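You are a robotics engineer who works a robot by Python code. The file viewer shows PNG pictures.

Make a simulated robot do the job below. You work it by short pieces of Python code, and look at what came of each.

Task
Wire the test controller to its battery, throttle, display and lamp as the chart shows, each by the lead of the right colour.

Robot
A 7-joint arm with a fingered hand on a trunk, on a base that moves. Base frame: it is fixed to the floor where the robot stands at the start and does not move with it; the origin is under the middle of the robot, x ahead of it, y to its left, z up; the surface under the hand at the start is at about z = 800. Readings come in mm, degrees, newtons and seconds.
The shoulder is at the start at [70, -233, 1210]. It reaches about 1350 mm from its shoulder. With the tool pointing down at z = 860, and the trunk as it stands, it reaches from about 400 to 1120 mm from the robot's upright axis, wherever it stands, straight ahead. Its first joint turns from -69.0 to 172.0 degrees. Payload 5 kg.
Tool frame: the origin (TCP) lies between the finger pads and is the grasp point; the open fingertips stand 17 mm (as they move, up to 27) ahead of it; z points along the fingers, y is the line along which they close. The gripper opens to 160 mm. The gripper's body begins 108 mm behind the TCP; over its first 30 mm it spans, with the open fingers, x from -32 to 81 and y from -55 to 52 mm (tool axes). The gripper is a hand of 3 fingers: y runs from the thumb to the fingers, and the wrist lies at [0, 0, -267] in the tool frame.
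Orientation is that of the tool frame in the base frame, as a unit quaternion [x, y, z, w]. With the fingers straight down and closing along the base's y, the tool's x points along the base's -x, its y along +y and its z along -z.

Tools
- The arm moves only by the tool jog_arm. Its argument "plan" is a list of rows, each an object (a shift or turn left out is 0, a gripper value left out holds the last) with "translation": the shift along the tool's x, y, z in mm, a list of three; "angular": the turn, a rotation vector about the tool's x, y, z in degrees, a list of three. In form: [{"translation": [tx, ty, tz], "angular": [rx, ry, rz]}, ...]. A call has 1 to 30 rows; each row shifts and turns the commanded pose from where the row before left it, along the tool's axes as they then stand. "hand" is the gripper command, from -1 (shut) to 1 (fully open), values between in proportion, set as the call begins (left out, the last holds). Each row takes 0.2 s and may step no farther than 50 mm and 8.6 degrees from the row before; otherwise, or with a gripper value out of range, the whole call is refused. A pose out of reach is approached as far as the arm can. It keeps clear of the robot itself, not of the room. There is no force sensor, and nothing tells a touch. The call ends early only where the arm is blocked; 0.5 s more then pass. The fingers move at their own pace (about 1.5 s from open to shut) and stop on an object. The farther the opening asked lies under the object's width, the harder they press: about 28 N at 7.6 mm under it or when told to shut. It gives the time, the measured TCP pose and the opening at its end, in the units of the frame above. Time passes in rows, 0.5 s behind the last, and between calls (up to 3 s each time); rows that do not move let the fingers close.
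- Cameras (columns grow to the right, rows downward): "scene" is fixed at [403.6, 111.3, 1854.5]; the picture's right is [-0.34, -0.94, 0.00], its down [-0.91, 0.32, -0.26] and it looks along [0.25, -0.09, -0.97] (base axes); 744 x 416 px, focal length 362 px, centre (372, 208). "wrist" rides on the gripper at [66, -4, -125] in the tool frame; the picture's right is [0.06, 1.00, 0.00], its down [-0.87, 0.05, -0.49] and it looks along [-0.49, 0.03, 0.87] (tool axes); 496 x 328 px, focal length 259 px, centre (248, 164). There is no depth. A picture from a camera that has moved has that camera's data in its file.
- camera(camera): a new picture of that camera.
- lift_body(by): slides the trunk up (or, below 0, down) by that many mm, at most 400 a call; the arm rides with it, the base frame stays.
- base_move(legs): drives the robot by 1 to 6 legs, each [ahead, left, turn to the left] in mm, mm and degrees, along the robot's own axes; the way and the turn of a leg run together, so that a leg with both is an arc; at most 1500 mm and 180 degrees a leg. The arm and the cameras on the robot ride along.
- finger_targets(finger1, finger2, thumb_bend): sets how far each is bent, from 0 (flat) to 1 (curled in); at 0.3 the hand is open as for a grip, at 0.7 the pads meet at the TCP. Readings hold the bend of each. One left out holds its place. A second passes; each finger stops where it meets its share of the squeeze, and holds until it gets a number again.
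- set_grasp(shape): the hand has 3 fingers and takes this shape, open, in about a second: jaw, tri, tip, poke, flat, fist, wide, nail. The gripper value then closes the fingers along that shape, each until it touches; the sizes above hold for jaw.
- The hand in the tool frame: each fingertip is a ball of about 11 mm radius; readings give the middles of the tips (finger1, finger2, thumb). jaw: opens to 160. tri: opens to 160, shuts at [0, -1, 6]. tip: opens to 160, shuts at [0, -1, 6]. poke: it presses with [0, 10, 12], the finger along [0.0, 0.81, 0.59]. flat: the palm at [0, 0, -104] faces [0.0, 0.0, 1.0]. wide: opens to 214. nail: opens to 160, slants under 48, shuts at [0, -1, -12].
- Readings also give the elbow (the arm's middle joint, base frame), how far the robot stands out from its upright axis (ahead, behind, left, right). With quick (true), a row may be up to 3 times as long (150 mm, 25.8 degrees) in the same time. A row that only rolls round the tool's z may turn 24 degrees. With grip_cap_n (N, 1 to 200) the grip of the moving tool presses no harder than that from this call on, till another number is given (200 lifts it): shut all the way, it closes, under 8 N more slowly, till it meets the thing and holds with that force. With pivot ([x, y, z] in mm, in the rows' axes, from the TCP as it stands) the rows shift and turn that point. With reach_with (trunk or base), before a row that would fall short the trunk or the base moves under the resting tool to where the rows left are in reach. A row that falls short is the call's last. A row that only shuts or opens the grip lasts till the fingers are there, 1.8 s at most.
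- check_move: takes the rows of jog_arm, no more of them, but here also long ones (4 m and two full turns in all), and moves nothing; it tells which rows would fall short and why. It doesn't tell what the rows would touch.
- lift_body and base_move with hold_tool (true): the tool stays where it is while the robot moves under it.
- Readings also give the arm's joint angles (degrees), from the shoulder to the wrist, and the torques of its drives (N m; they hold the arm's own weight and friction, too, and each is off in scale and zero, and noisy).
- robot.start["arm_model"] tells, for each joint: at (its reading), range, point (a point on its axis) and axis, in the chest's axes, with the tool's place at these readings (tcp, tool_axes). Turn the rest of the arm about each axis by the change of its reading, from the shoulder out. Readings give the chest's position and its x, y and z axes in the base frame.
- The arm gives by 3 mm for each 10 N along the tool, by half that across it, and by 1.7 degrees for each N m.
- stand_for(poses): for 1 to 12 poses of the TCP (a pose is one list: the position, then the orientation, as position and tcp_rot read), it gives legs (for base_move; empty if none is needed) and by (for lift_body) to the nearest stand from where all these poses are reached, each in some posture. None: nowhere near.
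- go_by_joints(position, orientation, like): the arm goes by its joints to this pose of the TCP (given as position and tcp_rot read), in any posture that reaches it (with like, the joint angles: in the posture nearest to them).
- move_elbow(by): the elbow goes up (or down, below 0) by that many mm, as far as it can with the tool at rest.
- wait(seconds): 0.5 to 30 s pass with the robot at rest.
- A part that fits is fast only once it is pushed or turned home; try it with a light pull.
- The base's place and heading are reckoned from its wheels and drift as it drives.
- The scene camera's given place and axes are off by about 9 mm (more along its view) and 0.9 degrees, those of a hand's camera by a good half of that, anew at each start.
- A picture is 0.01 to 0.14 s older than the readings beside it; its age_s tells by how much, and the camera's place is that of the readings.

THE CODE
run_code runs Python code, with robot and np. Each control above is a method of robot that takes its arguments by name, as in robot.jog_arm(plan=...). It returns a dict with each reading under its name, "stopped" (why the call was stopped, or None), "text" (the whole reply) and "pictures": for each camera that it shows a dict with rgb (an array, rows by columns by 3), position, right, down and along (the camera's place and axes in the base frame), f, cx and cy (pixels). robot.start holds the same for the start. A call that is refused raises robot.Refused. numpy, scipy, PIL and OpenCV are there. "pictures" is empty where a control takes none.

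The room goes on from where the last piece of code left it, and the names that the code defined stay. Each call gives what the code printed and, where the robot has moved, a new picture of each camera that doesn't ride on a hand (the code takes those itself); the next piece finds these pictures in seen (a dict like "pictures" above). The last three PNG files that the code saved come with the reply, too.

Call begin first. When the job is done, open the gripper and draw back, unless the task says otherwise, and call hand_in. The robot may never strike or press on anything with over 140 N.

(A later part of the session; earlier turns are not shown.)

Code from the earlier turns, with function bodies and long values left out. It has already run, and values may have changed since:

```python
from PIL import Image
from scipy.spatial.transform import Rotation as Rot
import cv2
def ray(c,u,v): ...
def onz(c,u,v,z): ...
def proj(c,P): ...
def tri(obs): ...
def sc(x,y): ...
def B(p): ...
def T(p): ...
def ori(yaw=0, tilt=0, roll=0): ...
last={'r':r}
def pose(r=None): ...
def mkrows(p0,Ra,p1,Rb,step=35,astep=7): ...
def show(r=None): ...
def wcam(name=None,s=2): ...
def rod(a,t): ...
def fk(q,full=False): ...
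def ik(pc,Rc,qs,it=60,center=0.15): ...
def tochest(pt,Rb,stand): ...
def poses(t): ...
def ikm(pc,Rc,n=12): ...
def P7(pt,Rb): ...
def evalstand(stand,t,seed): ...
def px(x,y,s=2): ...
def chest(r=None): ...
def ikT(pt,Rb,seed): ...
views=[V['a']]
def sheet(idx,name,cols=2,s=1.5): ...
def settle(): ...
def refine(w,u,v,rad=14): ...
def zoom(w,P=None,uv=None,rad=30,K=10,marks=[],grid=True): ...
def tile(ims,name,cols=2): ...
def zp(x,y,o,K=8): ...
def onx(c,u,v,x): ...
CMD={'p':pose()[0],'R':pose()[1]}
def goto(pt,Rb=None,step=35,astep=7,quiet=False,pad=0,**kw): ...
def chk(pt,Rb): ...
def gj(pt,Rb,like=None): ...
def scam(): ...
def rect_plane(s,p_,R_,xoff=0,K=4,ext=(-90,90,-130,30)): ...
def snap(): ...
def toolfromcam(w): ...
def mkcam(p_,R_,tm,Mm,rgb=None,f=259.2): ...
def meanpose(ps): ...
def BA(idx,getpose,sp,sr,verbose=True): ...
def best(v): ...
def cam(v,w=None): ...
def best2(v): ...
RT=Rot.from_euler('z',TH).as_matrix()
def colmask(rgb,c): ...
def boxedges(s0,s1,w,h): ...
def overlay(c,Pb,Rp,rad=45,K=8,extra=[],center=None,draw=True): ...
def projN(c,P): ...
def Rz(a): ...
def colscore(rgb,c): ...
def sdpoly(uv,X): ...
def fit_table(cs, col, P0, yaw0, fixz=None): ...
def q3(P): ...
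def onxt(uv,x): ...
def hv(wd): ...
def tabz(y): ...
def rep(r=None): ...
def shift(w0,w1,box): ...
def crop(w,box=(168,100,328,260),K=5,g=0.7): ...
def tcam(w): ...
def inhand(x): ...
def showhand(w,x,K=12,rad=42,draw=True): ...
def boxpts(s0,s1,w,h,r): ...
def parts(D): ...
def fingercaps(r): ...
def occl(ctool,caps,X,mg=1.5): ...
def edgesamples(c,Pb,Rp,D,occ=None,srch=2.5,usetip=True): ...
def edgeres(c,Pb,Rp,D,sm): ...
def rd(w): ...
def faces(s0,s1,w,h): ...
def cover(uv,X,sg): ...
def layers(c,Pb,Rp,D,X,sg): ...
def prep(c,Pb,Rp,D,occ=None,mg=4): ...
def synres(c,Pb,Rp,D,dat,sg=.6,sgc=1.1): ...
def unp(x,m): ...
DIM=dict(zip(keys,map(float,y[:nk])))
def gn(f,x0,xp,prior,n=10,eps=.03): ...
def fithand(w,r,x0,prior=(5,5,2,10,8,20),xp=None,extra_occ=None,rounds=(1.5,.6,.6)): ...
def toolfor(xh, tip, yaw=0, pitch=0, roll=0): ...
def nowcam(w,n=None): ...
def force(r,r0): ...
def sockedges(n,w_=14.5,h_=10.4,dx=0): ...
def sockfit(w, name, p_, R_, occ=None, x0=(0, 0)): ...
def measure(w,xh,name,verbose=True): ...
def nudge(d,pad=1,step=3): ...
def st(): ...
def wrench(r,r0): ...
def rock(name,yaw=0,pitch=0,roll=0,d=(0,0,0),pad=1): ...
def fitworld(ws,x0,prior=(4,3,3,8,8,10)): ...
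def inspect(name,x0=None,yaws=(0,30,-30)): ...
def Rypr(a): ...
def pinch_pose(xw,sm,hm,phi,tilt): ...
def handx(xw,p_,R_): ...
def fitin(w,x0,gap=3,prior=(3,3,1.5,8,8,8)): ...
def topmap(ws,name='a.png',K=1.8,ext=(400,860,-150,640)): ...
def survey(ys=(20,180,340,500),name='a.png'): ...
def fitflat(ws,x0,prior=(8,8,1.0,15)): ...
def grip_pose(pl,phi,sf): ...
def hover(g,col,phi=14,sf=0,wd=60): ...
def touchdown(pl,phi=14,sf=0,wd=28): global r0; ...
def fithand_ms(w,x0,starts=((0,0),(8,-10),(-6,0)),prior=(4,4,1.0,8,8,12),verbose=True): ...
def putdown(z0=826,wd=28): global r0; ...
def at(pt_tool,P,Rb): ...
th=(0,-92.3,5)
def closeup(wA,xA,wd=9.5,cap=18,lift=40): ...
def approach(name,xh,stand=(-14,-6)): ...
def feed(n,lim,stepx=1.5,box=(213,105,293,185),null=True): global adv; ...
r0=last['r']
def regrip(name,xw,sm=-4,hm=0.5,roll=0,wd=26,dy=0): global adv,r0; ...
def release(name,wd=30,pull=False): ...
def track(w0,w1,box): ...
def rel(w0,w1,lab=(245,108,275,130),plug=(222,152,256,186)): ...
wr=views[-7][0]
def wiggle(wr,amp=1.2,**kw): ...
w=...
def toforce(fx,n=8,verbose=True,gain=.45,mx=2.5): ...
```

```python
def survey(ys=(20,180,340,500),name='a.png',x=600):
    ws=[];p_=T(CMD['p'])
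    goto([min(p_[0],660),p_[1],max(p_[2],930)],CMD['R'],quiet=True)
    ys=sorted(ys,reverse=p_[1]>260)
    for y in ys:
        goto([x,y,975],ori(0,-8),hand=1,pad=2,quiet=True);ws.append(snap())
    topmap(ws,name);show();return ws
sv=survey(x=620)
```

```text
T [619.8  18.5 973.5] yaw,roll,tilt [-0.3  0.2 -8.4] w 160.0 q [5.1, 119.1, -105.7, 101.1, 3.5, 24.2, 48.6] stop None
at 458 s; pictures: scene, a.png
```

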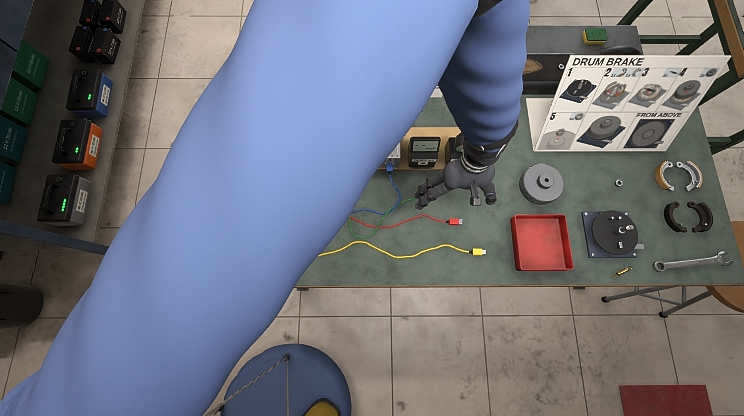

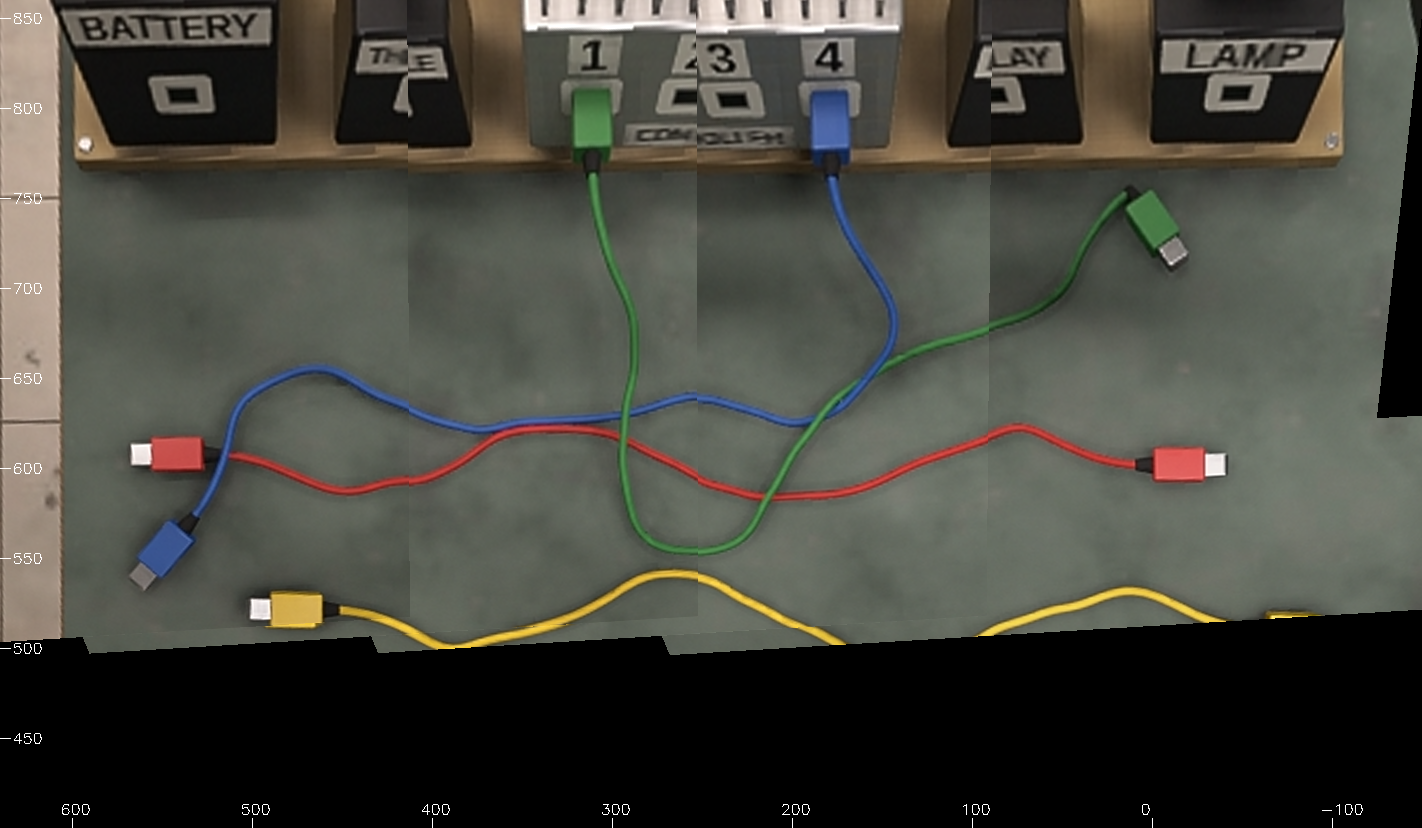

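```python
goto([700,0,870],ori(0,0),pad=3,quiet=True);w1=snap()
goto([660,0,850],ori(0,30),pad=3,quiet=True);w2=snap()
goto([660,40,870],ori(-35,10),pad=3,quiet=True);w3=snap()
tile([zoom(nowcam(w_)[0],P=[735,8,806],rad=60,K=4)[0] for w_ in (w1,w2,w3)],'b.png',3)
pl=fit_table([nowcam(w_)[0] for w_ in (w1,w2,w3)],'g',[738,-1,806.5],-148,fixz=806.5);print(pl)
pl,ims=fitflat([w1,w2,w3],pl);print(pl);tile(ims,'a.png',3)
```

```text
[ 735.5    1.   806.6 -144. ]
[ 731.4    0.5  808.7 -145.4]
at 464 s; pictures: scene, b.png, a.png
```

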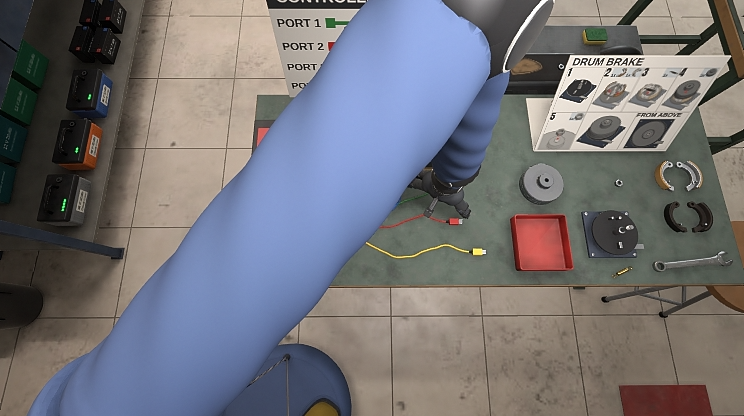

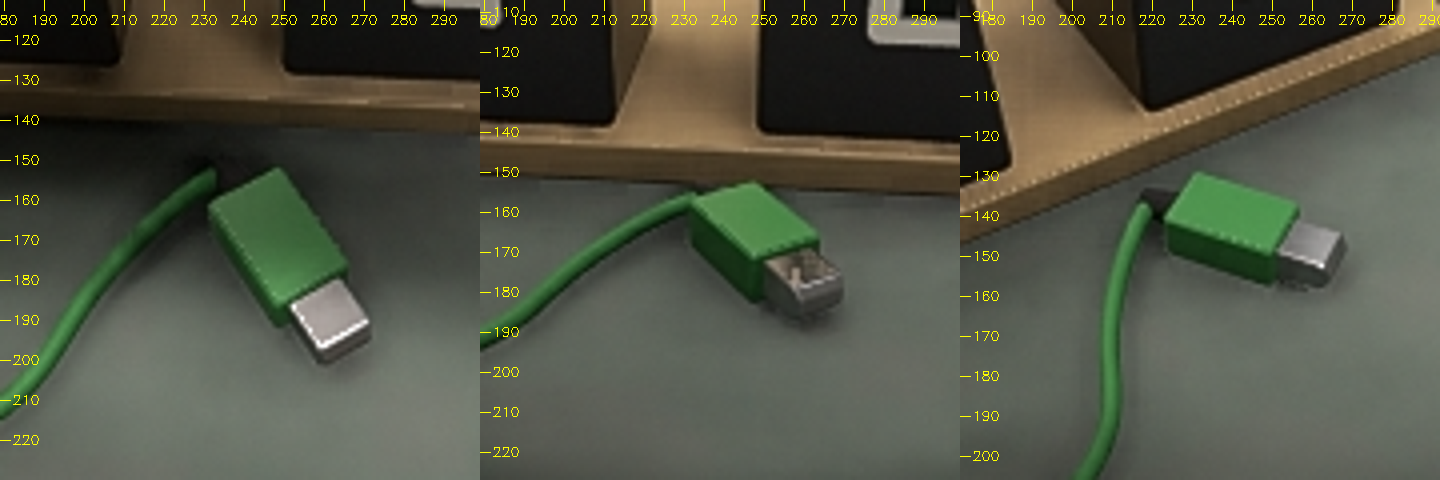

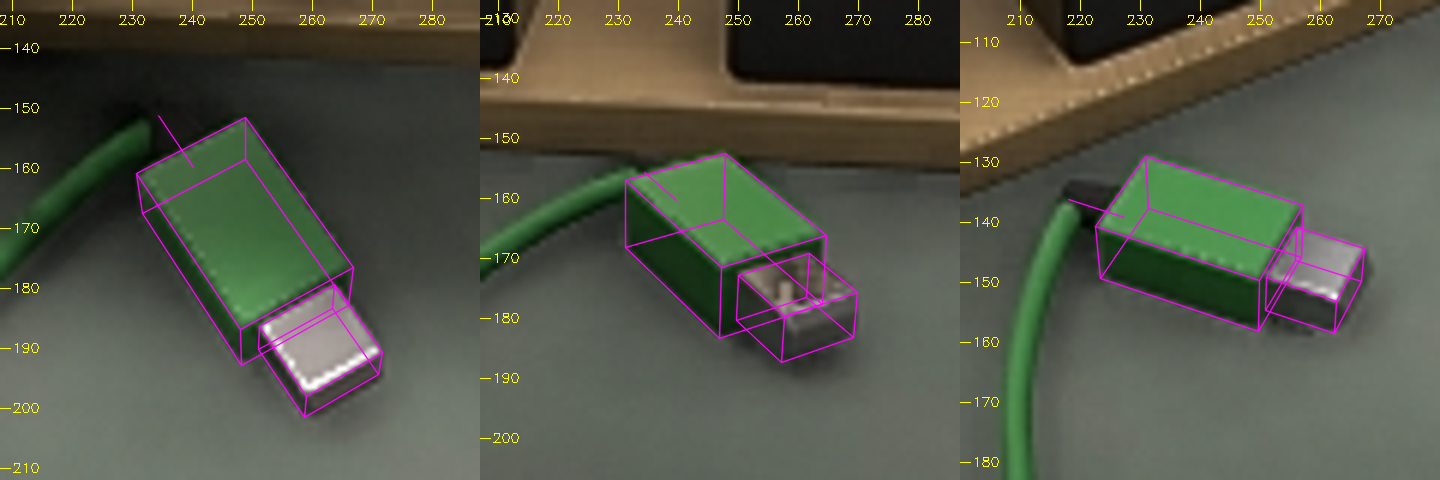

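```python
Rd=ori(60,0,8)
goto([640,20,900],ori(20,0),quiet=True);goto(at(th,[715,0,890],Rd),Rd,quiet=True)
goto(at(th,[733,0.7,850],Rd),Rd,step=12,quiet=True)
goto(at(th,[733,0.7,829],Rd),Rd,step=8,pad=1);r0=last['r'];w1=snap()
for i in range(10):
    nudge([0,0,-1]);F=force(last['r'],r0)
    if np.linalg.norm(F)>3.5: break
Pth=T(CMD['p']+CMD['R']@np.array(th));print(Pth,F);w2=snap()
ws=[w2]
for k in (1,2,3):
    Rk=ori(60+17*k,0,8);goto(at(th,Pth+np.array([-58,-30,0])*k/3,Rk),Rk,step=4,astep=3,pad=1,quiet=True);ws.append(snap())
nudge([0,0,40],step=8,pad=2);ws.append(snap())
tile([np.rot90(w_['rgb'],2) for w_ in [w1]+ws],'a.png',3)
```

```text
T [655.1  49.1 845.9] yaw,roll,tilt [60.1  8.4 -0.2] w 160.0 q [-6.4, 106.0, -98.3, 91.6, 14.1, 22.3, -3.7] stop None
[733.    0.7 823. ] [-0.8 -0.3 -3.5]
at 484 s; pictures: scene, a.png
```

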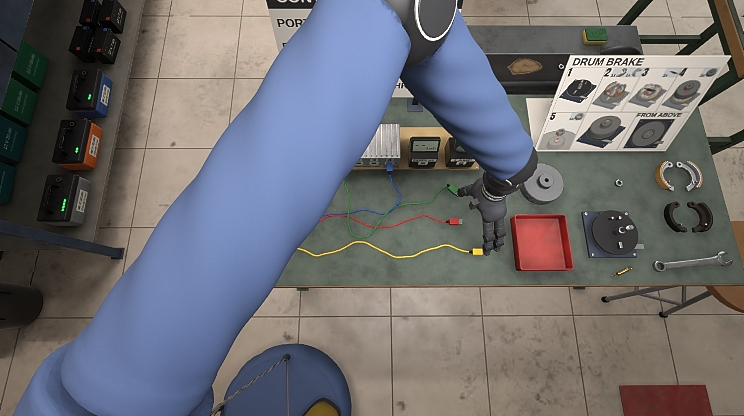

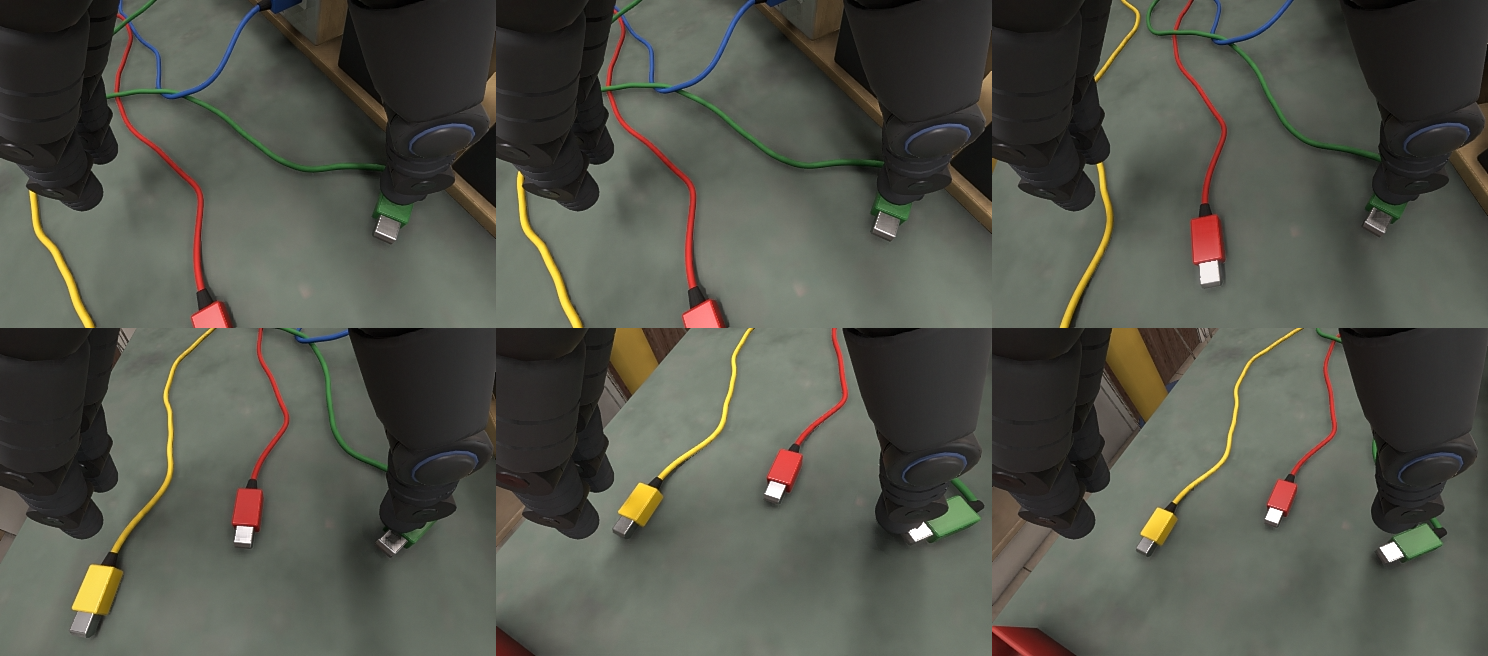

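```python
goto([620,0,910],ori(70,0),quiet=True)
goto([680,0,890],ori(0,0),pad=3,quiet=True);w1=snap()
goto([660,30,880],ori(-30,5),pad=3,quiet=True);w2=snap()
topmap([w1],'b.png',K=3,ext=(560,800,-130,200))
```

```text
at 490 s; pictures: scene, b.png
```

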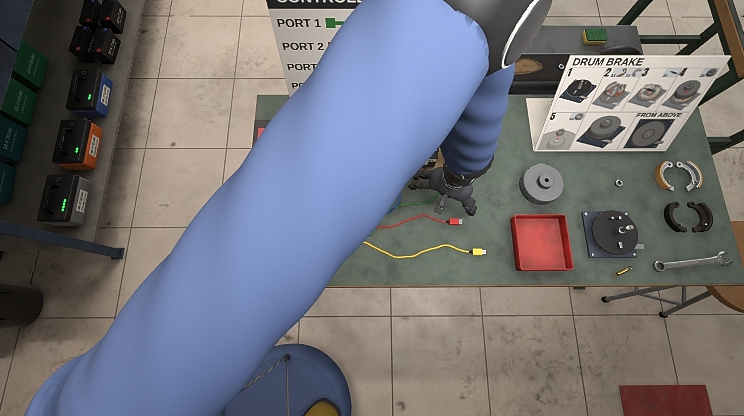

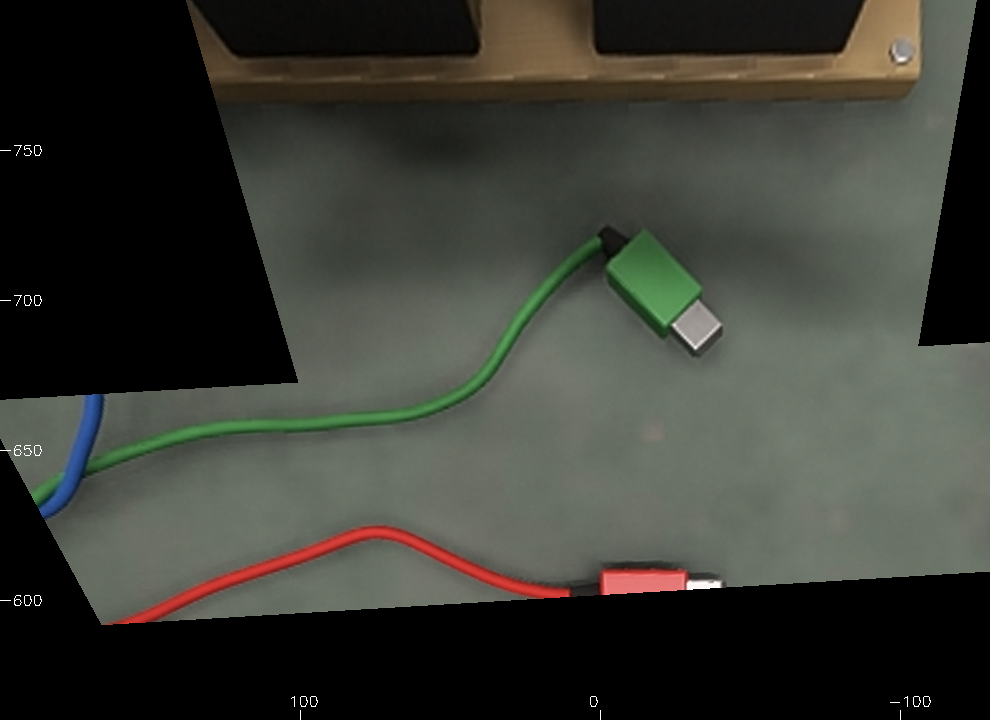

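```python
Rd=ori(80,0,7)
goto([640,0,905],ori(30,0),quiet=True);goto(at(th,[730,-10,890],Rd),Rd,quiet=True)
goto(at(th,[740,-10,850],Rd),Rd,step=12,quiet=True)
goto(at(th,[740,-10,818],Rd),Rd,step=8,pad=1);r0=last['r'];ws=[snap()]
for i in range(8):
    nudge([0,0,-1]);F=force(last['r'],r0)
    if np.linalg.norm(F)>2.5: break
print(T(CMD['p']+CMD['R']@np.array(th)),F);nudge([0,0,2])
for i in range(4):
    nudge([-10,0,0],step=3);ws.append(snap())
nudge([4,0,0]);nudge([0,0,45],step=10,pad=2);ws.append(snap())
tile([np.rot90(w_['rgb'],2) for w_ in ws],'a.png',3)
goto([620,0,910],ori(60,0),quiet=True)
goto([670,0,890],ori(0,0),pad=3,quiet=True);w1=snap()
topmap([w1],'b.png',K=3,ext=(560,800,-130,200))
```

```text
T [649.7   7.4 831.1] yaw,roll,tilt [79.8  7.5  0. ] w 160.2 q [-10.7, 103.3, -98.1, 88.1, 16.3, 21.4, -22.4] stop None
[740. -10. 811.] [-0.4 -0.1 -3.4]
at 513 s; pictures: scene, a.png, b.png
```

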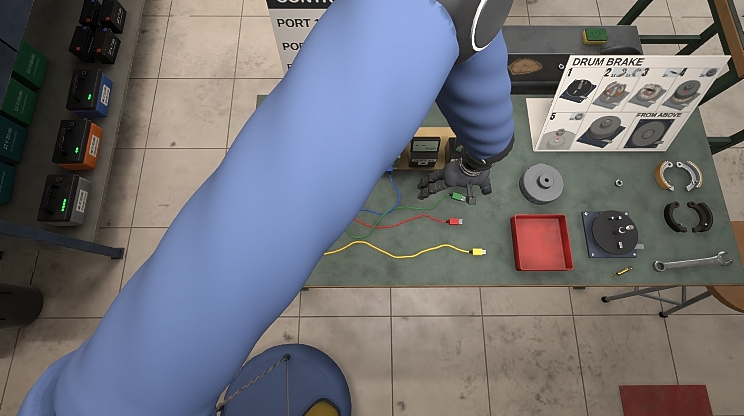

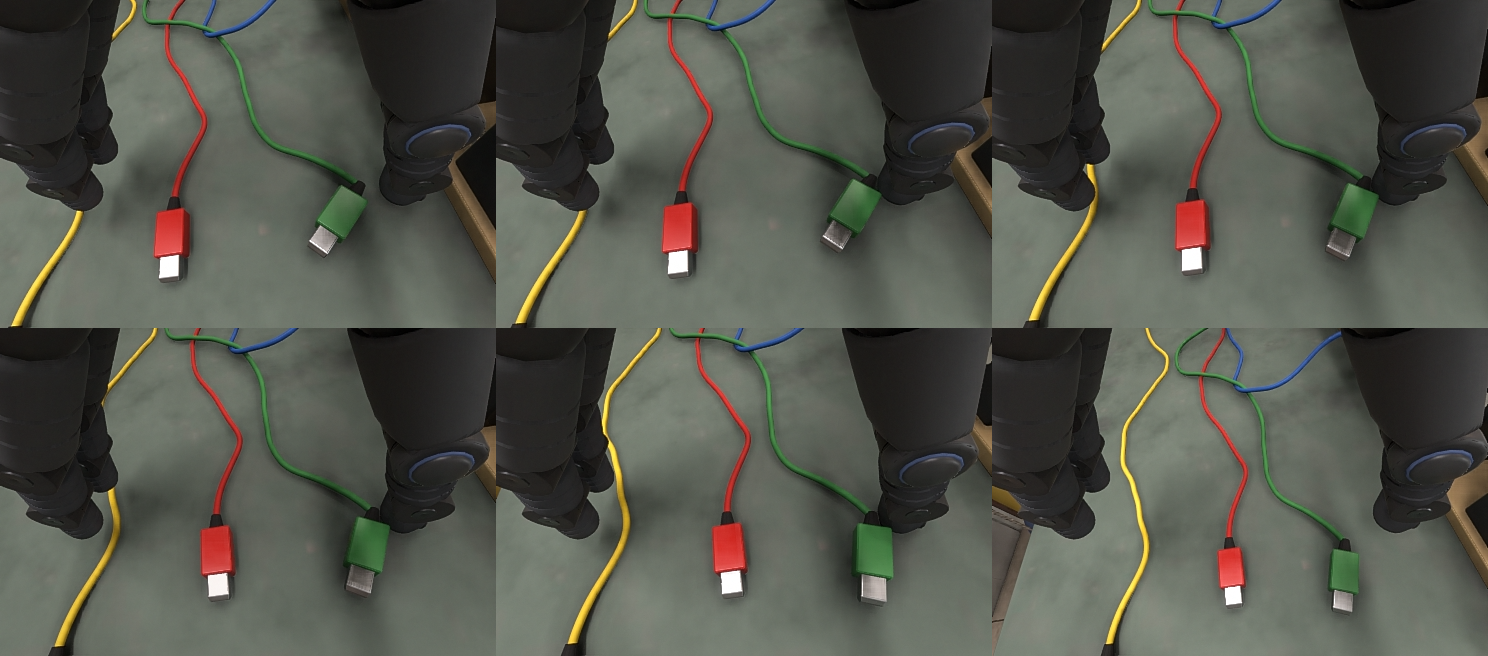

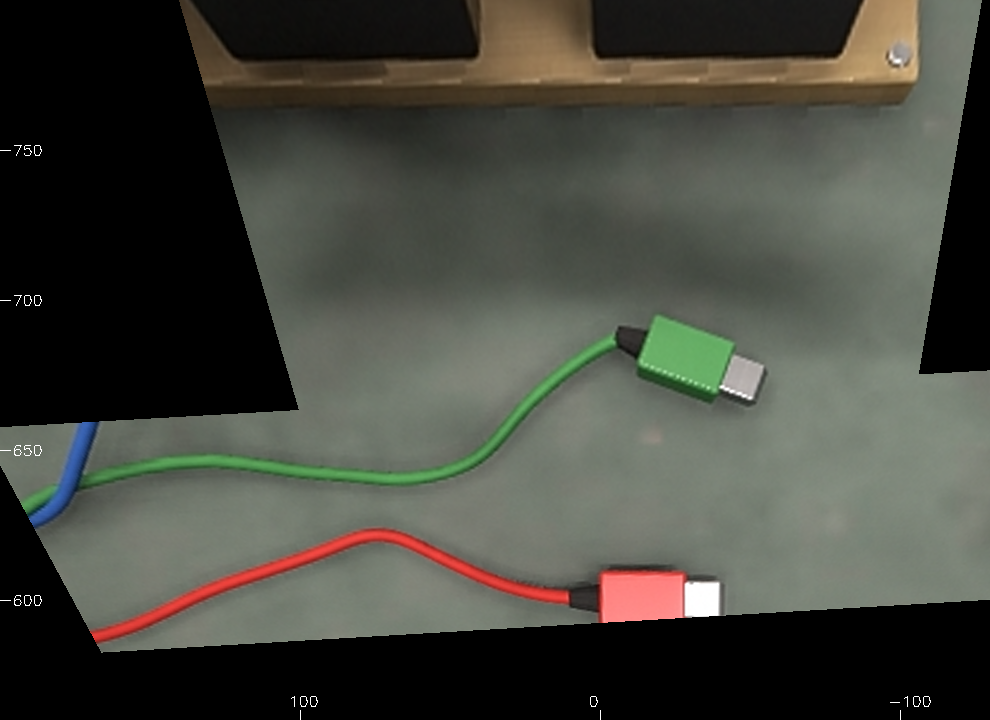

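```python
def touchdown(pl,phi=10,sf=2,wd=28):
    global r0
    pl=np.array(pl);pl[2]=tabz(pl[1])+6
    P,Rg=grip_pose(pl,phi,sf)
    goto(P+[0,0,16],Rg,hand=hv(wd),step=8,pad=3,quiet=True)
    goto(P+[0,0,4],Rg,step=6,pad=1,quiet=True);r0=last['r'];w=snap()
    want=handx([*pl[:3],pl[3],0,0],CMD['p'],CMD['R'])
    x,sd,cst=fithand(w,rd(w),want,prior=(4,4,.05,8,.05,.05))
    d=Rz(pl[3]+phi)@[x[0]-want[0],x[1]-want[1],0];print('residual',d,round(x[3]-want[3],1))
    d=np.clip(d*.6,-1.5,1.5);nudge(d+[0,0,-1]);r0=last['r']
    for i in range(10):
        nudge([0,0,-.6]);F=force(last['r'],r0)
        if F[2]<-2.2: break
    print('contact z',round(T(CMD['p'])[2],1),'expected',round(P[2],1),F)
    wA=snap();xA=fithand(wA,rd(wA),np.r_[x[:2],-13,x[3],0,0],prior=(4,4,.05,8,.05,.05));print('before',xA[0]);return wA,xA[0]
def pick(g,col,phi=10,sf=2,wdh=45,wd=28,close=-0,cap=15):
    pl=hover(g,col,phi=phi,sf=sf,wd=wdh)
    pl,_=fitflat([views[-2][0],views[-1][0]],[*pl[:2],tabz(pl[1])+6,pl[3]],prior=(8,8,.05,15));print(pl)
    assert np.hypot(pl[0]-g[0],pl[1]-g[1])<8 and abs(pl[3]-g[2])<10
    wA,xA=touchdown(pl,phi=phi,sf=sf,wd=wd)
    return closeup(wA,xA,wd=close,cap=cap)
goto([660,-15,905],ori(-40,0),hand=hv(45),quiet=True)
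xC=pick((680,-29,-108),'g')
```

```text
T [681.9 -18.1 847.9] yaw,roll,tilt [-101.8   -0.4   -0.1] w 45.3 q [29.5, 108.8, -122.7, 87.6, 1.7, 18.6, 147.6] stop None
plug [ 679.3  -27.6  807.  -110.4] tab+6 806.6
[ 679.2  -27.7  806.6 -110.4]
residual [ 1.  -1.2  0. ] 0.4
contact z 820.7 expected 818.3 [-0.3 -0.7 -3.9]
before [  9.7  -1.  -13.   -9.6   0.   -0. ]
12.2 [[15.0, 13.8, 4.7], [-15.3, 15.9, 5.6], [0.4, -16.9, 4.8]]
10.5 [[15.1, 11.5, 4.2], [-15.0, 16.2, 7.2], [0.3, -15.1, 3.5]]
[([9.8, -0.1, -12.9, -12.1, 8.8, -13.1], 0.105), ([9.8, -0.0, -12.9, -12.1, 8.8, -13.1], 0.105), ([9.8, -0.1, -13.0, -12.1, 8.9, -13.2], 0.105)]
at 527 s; pictures: scene, a.png, b.png
```

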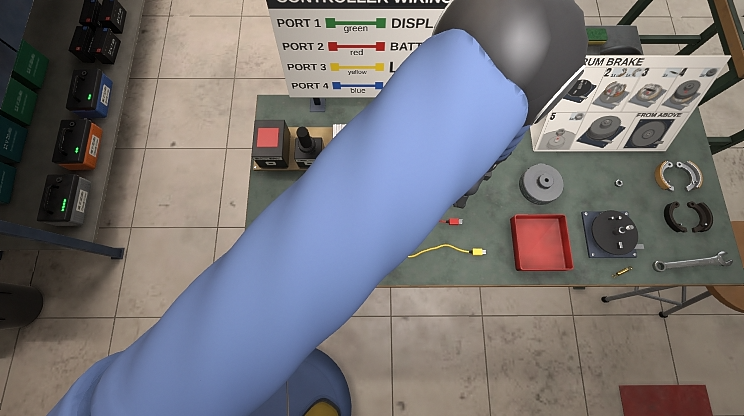

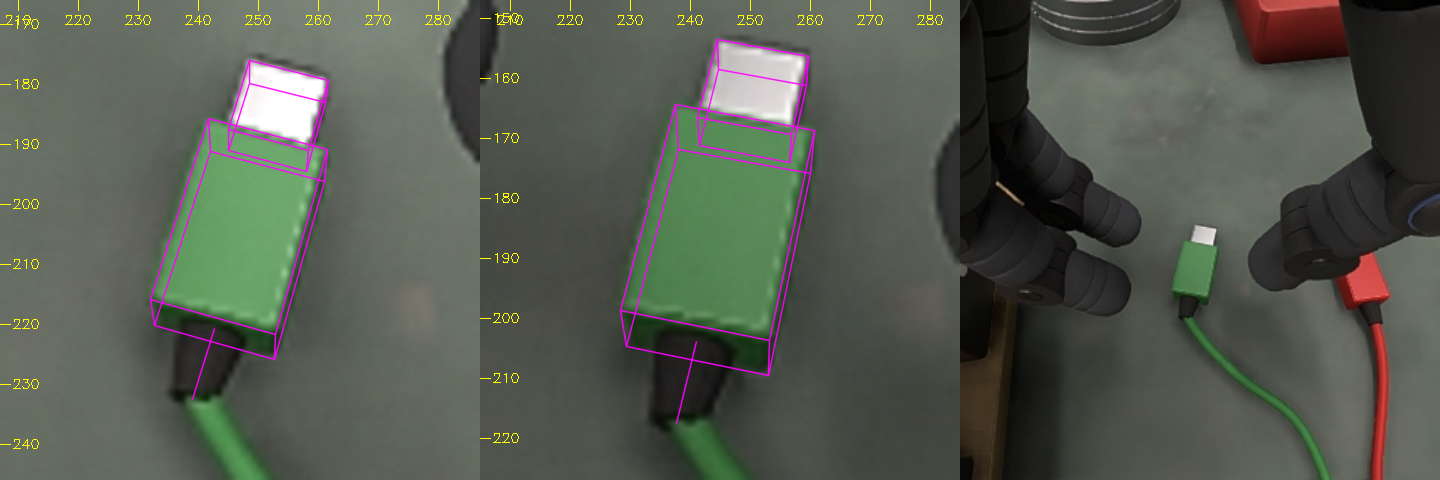

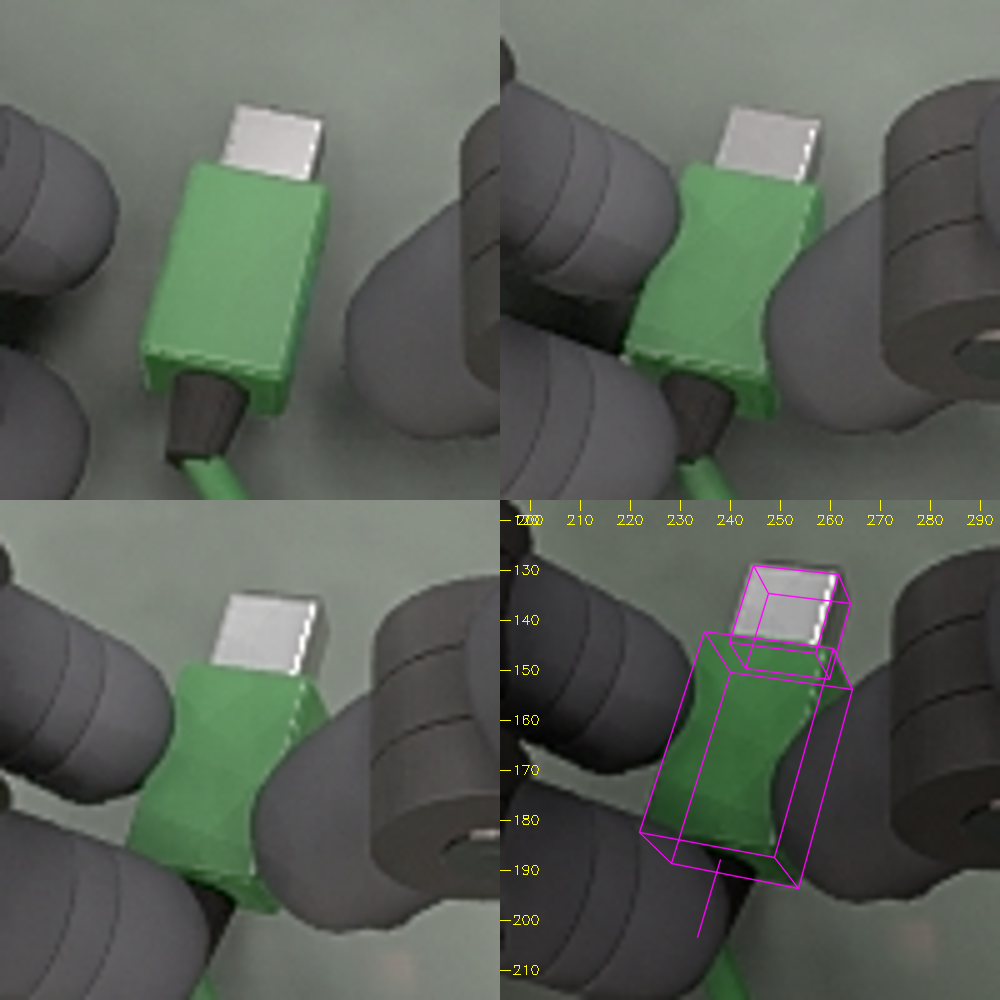

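```python
def resync(n=4):
    ds=[];rs_=[]
    for i in range(n):
        nudge([0,0,1.5*(-1)**i],pad=2);w=wcam()
        for p_,R_ in (pose(),toolfromcam(w)):
            ds.append(p_-CMD['p']);rs_.append(Rot.from_matrix(R_@CMD['R'].T).as_rotvec())
    d=np.mean(ds,0);rv=np.mean(rs_,0);print('resync',T(d),T(np.degrees(rv)))
    CMD['p']=CMD['p']+d;CMD['R']=Rot.from_rotvec(rv).as_matrix()@CMD['R']
goto([665,0,895],CMD['R'],step=15,quiet=True)
goto([665,60,900],ori(12,0),step=15,astep=5,pad=2);resync();wb=snap()
x2=fithand_ms(wb,xC)
xh=np.array([10.2,-0.1,-13.5,-12.3,8.5,-12.8])
e=approach('dis',xh)
```

```text
T [667.4  60.8 895.3] yaw,roll,tilt [11.9 -0.3 -0.4] w 10.5 q [2.4, 112.8, -101.3, 100.2, 7.7, 12.5, 40.7] stop None
resync [ 2.8  1.3 -3.6] [-0.3  0.4 -0.1]
[([10.6, -0.1, -14.0, -12.6, 11.6, -17.8], 0.124), ([10.6, -0.1, -13.9, -12.6, 11.5, -17.8], 0.124), ([10.6, -0.1, -13.9, -12.6, 11.5, -17.8], 0.124)]
T [721.6  71.  863.2] yaw,roll,tilt [12.5 14.4 -5.3] w 10.5 q [6.6, 105.2, -104.2, 82.4, 14.7, 36.4, 44.7] stop None
tip - socket [-15.62, -0.79, -0.65] ypr [-0.   0.1  0.1] fit [-0.2  1.1 13.3  9.4] true-cmd [-1.6 -0.8 -0.7]
tip - socket [-6.39, -0.34, 0.47] ypr [-0.   0.1  0.1] fit [-0.3  1.9 13.4  9.8] true-cmd [-2.  -1.1 -0.2]
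[([10.5, 0.1, -13.9, -12.7, 12.1, -17.9], 0.272)]
at 541 s; pictures: scene, a.png
```

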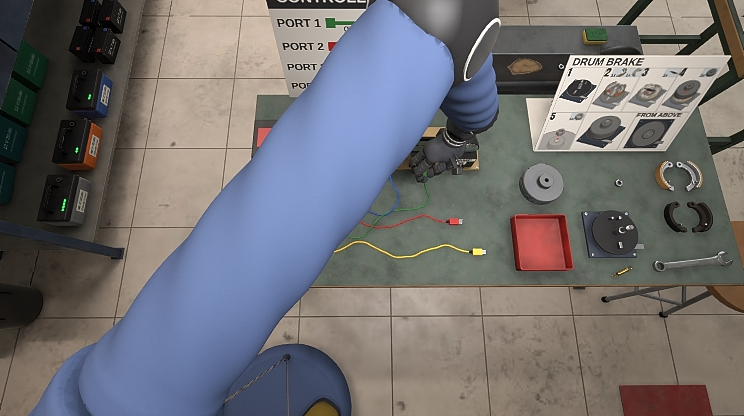

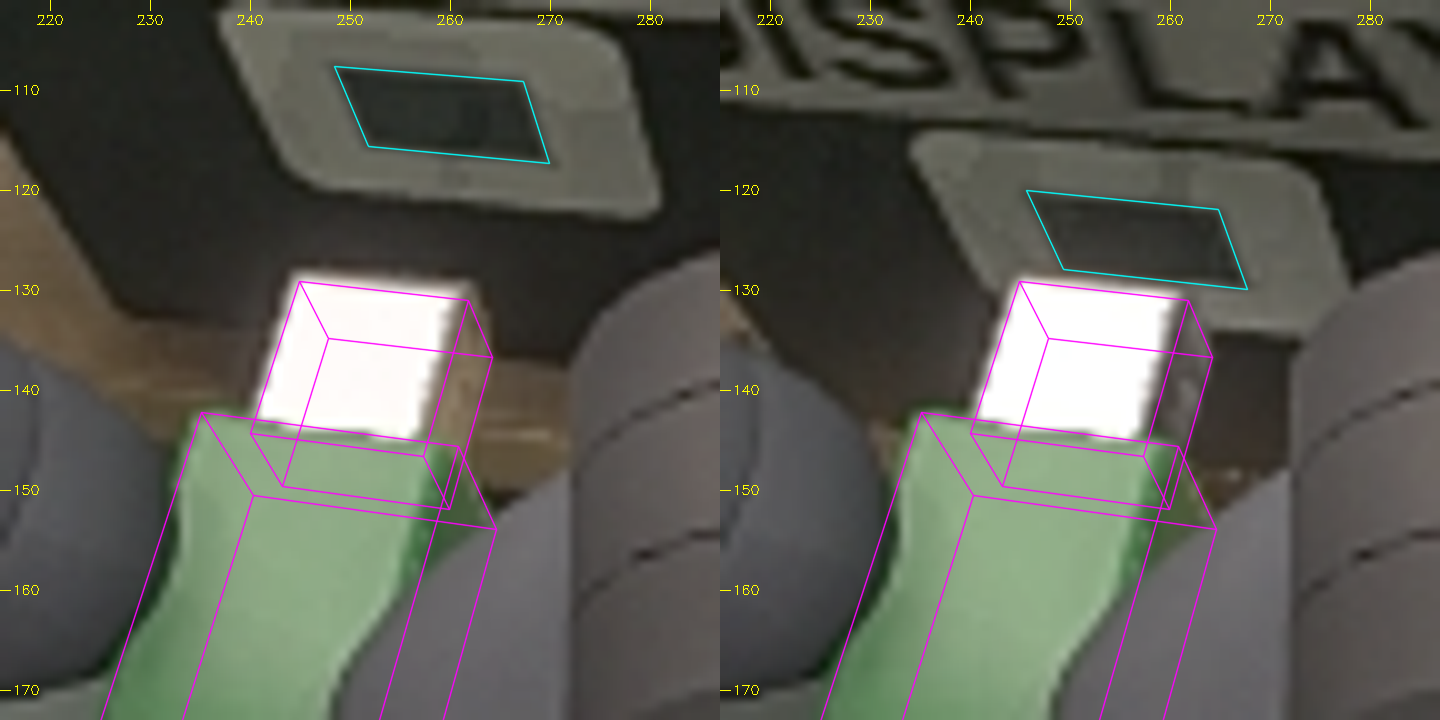

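```python
nudge([3.4,0,-1.4]);r0=last['r'];adv=-3
feed(9,6.5)
```

```text
-1.5 F [ 0.1 -0.   0.4] j7 0.01 cmd [738.8  73.  863.2]
0.0 F [-0.   0.2 -0.2] j7 0.05 cmd [740.3  73.  863.2]
1.5 F [0.2 0.2 0.3] j7 0.0 cmd [741.8  73.  863.2]
3.0 F [ 0.3  0.1 -0.6] j7 -0.04 cmd [743.3  73.  863.2]
4.5 F [-0.  -0.   0.2] j7 -0.01 cmd [744.8  73.  863.2]
6.0 F [0.  0.2 0.3] j7 -0.03 cmd [746.3  73.  863.2]
7.5 F [ 0.3  0.2 -0.3] j7 -0.02 cmd [747.8  73.  863.2]
9.0 F [ 0.2  0.2 -0.3] j7 0.0 cmd [749.3  73.  863.2]
10.5 F [ 1.2 -0.2  0.4] j7 0.0 cmd [750.8  73.  863.2]
at 548 s; pictures: scene, a.png
```

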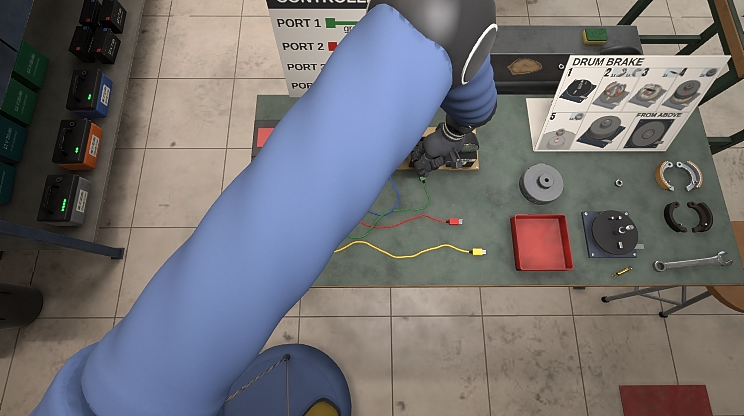

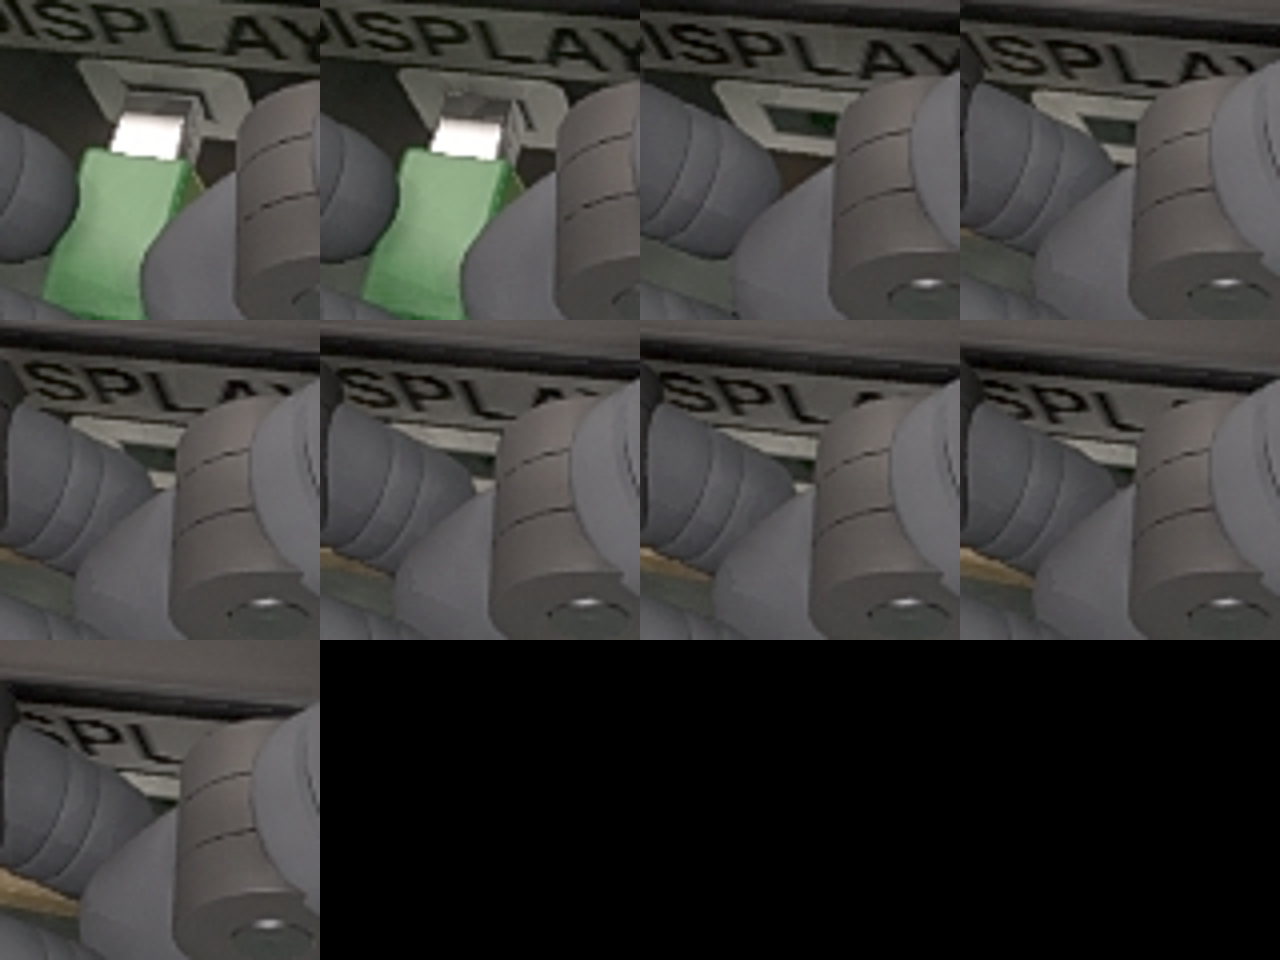

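```python
nudge([-25,0,15],step=8)
goto([690,78,900],ori(0,0),step=15,astep=5,hand=1,pad=6);w1=snap()
goto([660,78,870],ori(0,20),pad=3,quiet=True);w2=snap()
topmap([w1],'b.png',K=3,ext=(560,800,-60,270))
tile([np.rot90(w_['rgb'],2) for w_ in (w1,w2)],'a.png')
```

```text
T [688.4  75.6 901.4] yaw,roll,tilt [-0.2  0.4  0.1] w 158.9 q [5.1, 113.6, -99.8, 99.8, 4.3, 13.6, 52.5] stop None
at 554 s; pictures: scene, b.png, a.png
```

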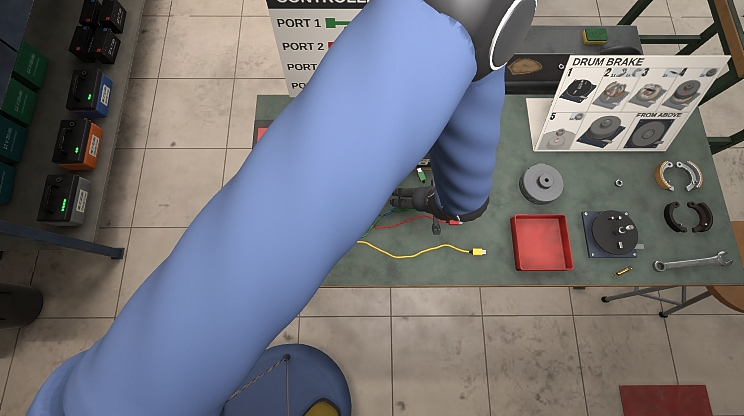

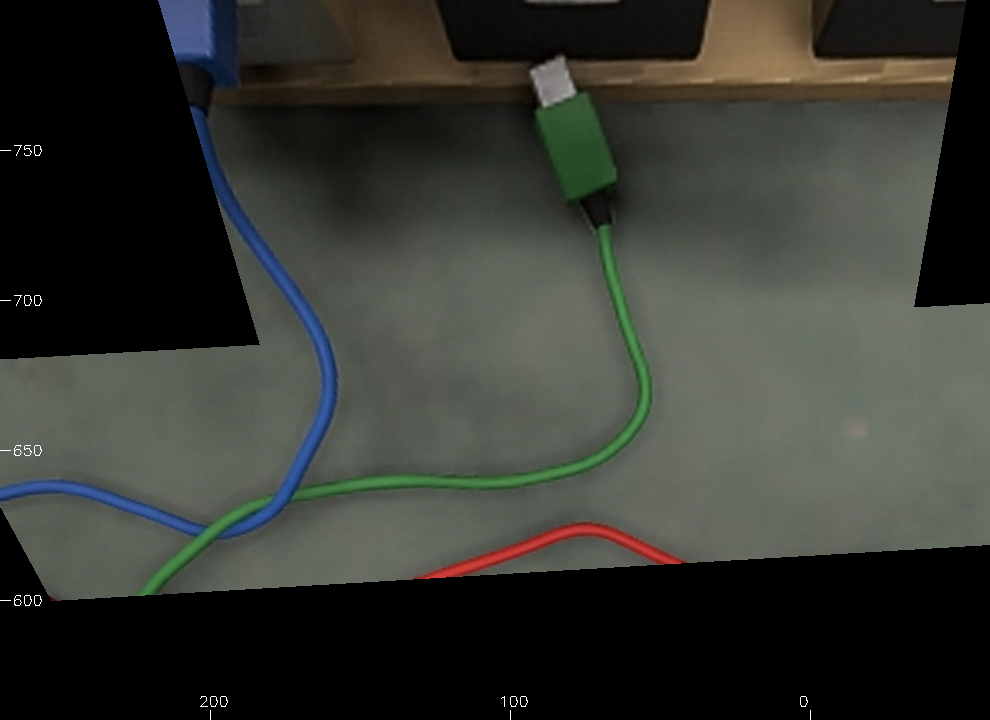

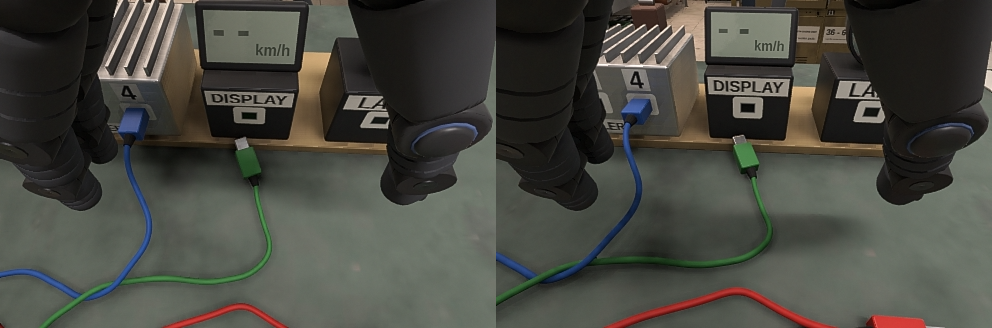

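```python
goto([680,50,875],ori(30,10),pad=3,quiet=True);w3=snap()
def fitfree(ws,x0,prior=(8,8,5,15,15,15),sgs=(2.5,1.2,.6)):
    cs_=[nowcam(w)[0] for w in ws];x=np.r_[x0,np.zeros(3*len(ws))].astype(float);xp=x.copy()
    def ps(x,k): return B(x[:3]+x[6+3*k:9+3*k]),RT@Rypr(x[3:6])
    for sg in sgs:
        dats=[]
        for k,(c,w) in enumerate(zip(cs_,ws)):
            ct=tcam(w);caps=fingercaps(rd(w));dats.append(prep(c,*ps(x,k),DIM,occ=lambda X:occl(ct,caps,X),mg=4+2*sg))
        x,sd,cst=gn(lambda x:np.concatenate([synres(c,*ps(x,k),DIM,dats[k],sg,max(sg,1.1)) for k,c in enumerate(cs_)]),x,xp,np.r_[prior,[.5]*3*len(ws)],n=7)
    return x[:6],cst,[overlay(dict(c,rgb=(255*(c['rgb']/255.)**.7).astype(np.uint8)),*ps(x,k),rad=35,K=7,draw=dr) for dr in (False,True) for k,c in enumerate(cs_)]
P_,res=tri([(nowcam(w1)[0],*px(247,163,1)),(nowcam(w2)[0],*px(745-496,157,1))]);print(T(P_),res)
xw,cst,ims=fitfree([w1,w2,w3],[746,76,811,18,18,0]);print(xw,cst);tile(ims,'a.png',3)
```

```text
[746.3  78.7 810.1] [array([0., 0.]), array([-0., -0.])]
[745.1  77.7 810.8  23.   17.5  -1.5] 0.35878730188252106
at 555 s; pictures: scene, a.png
```

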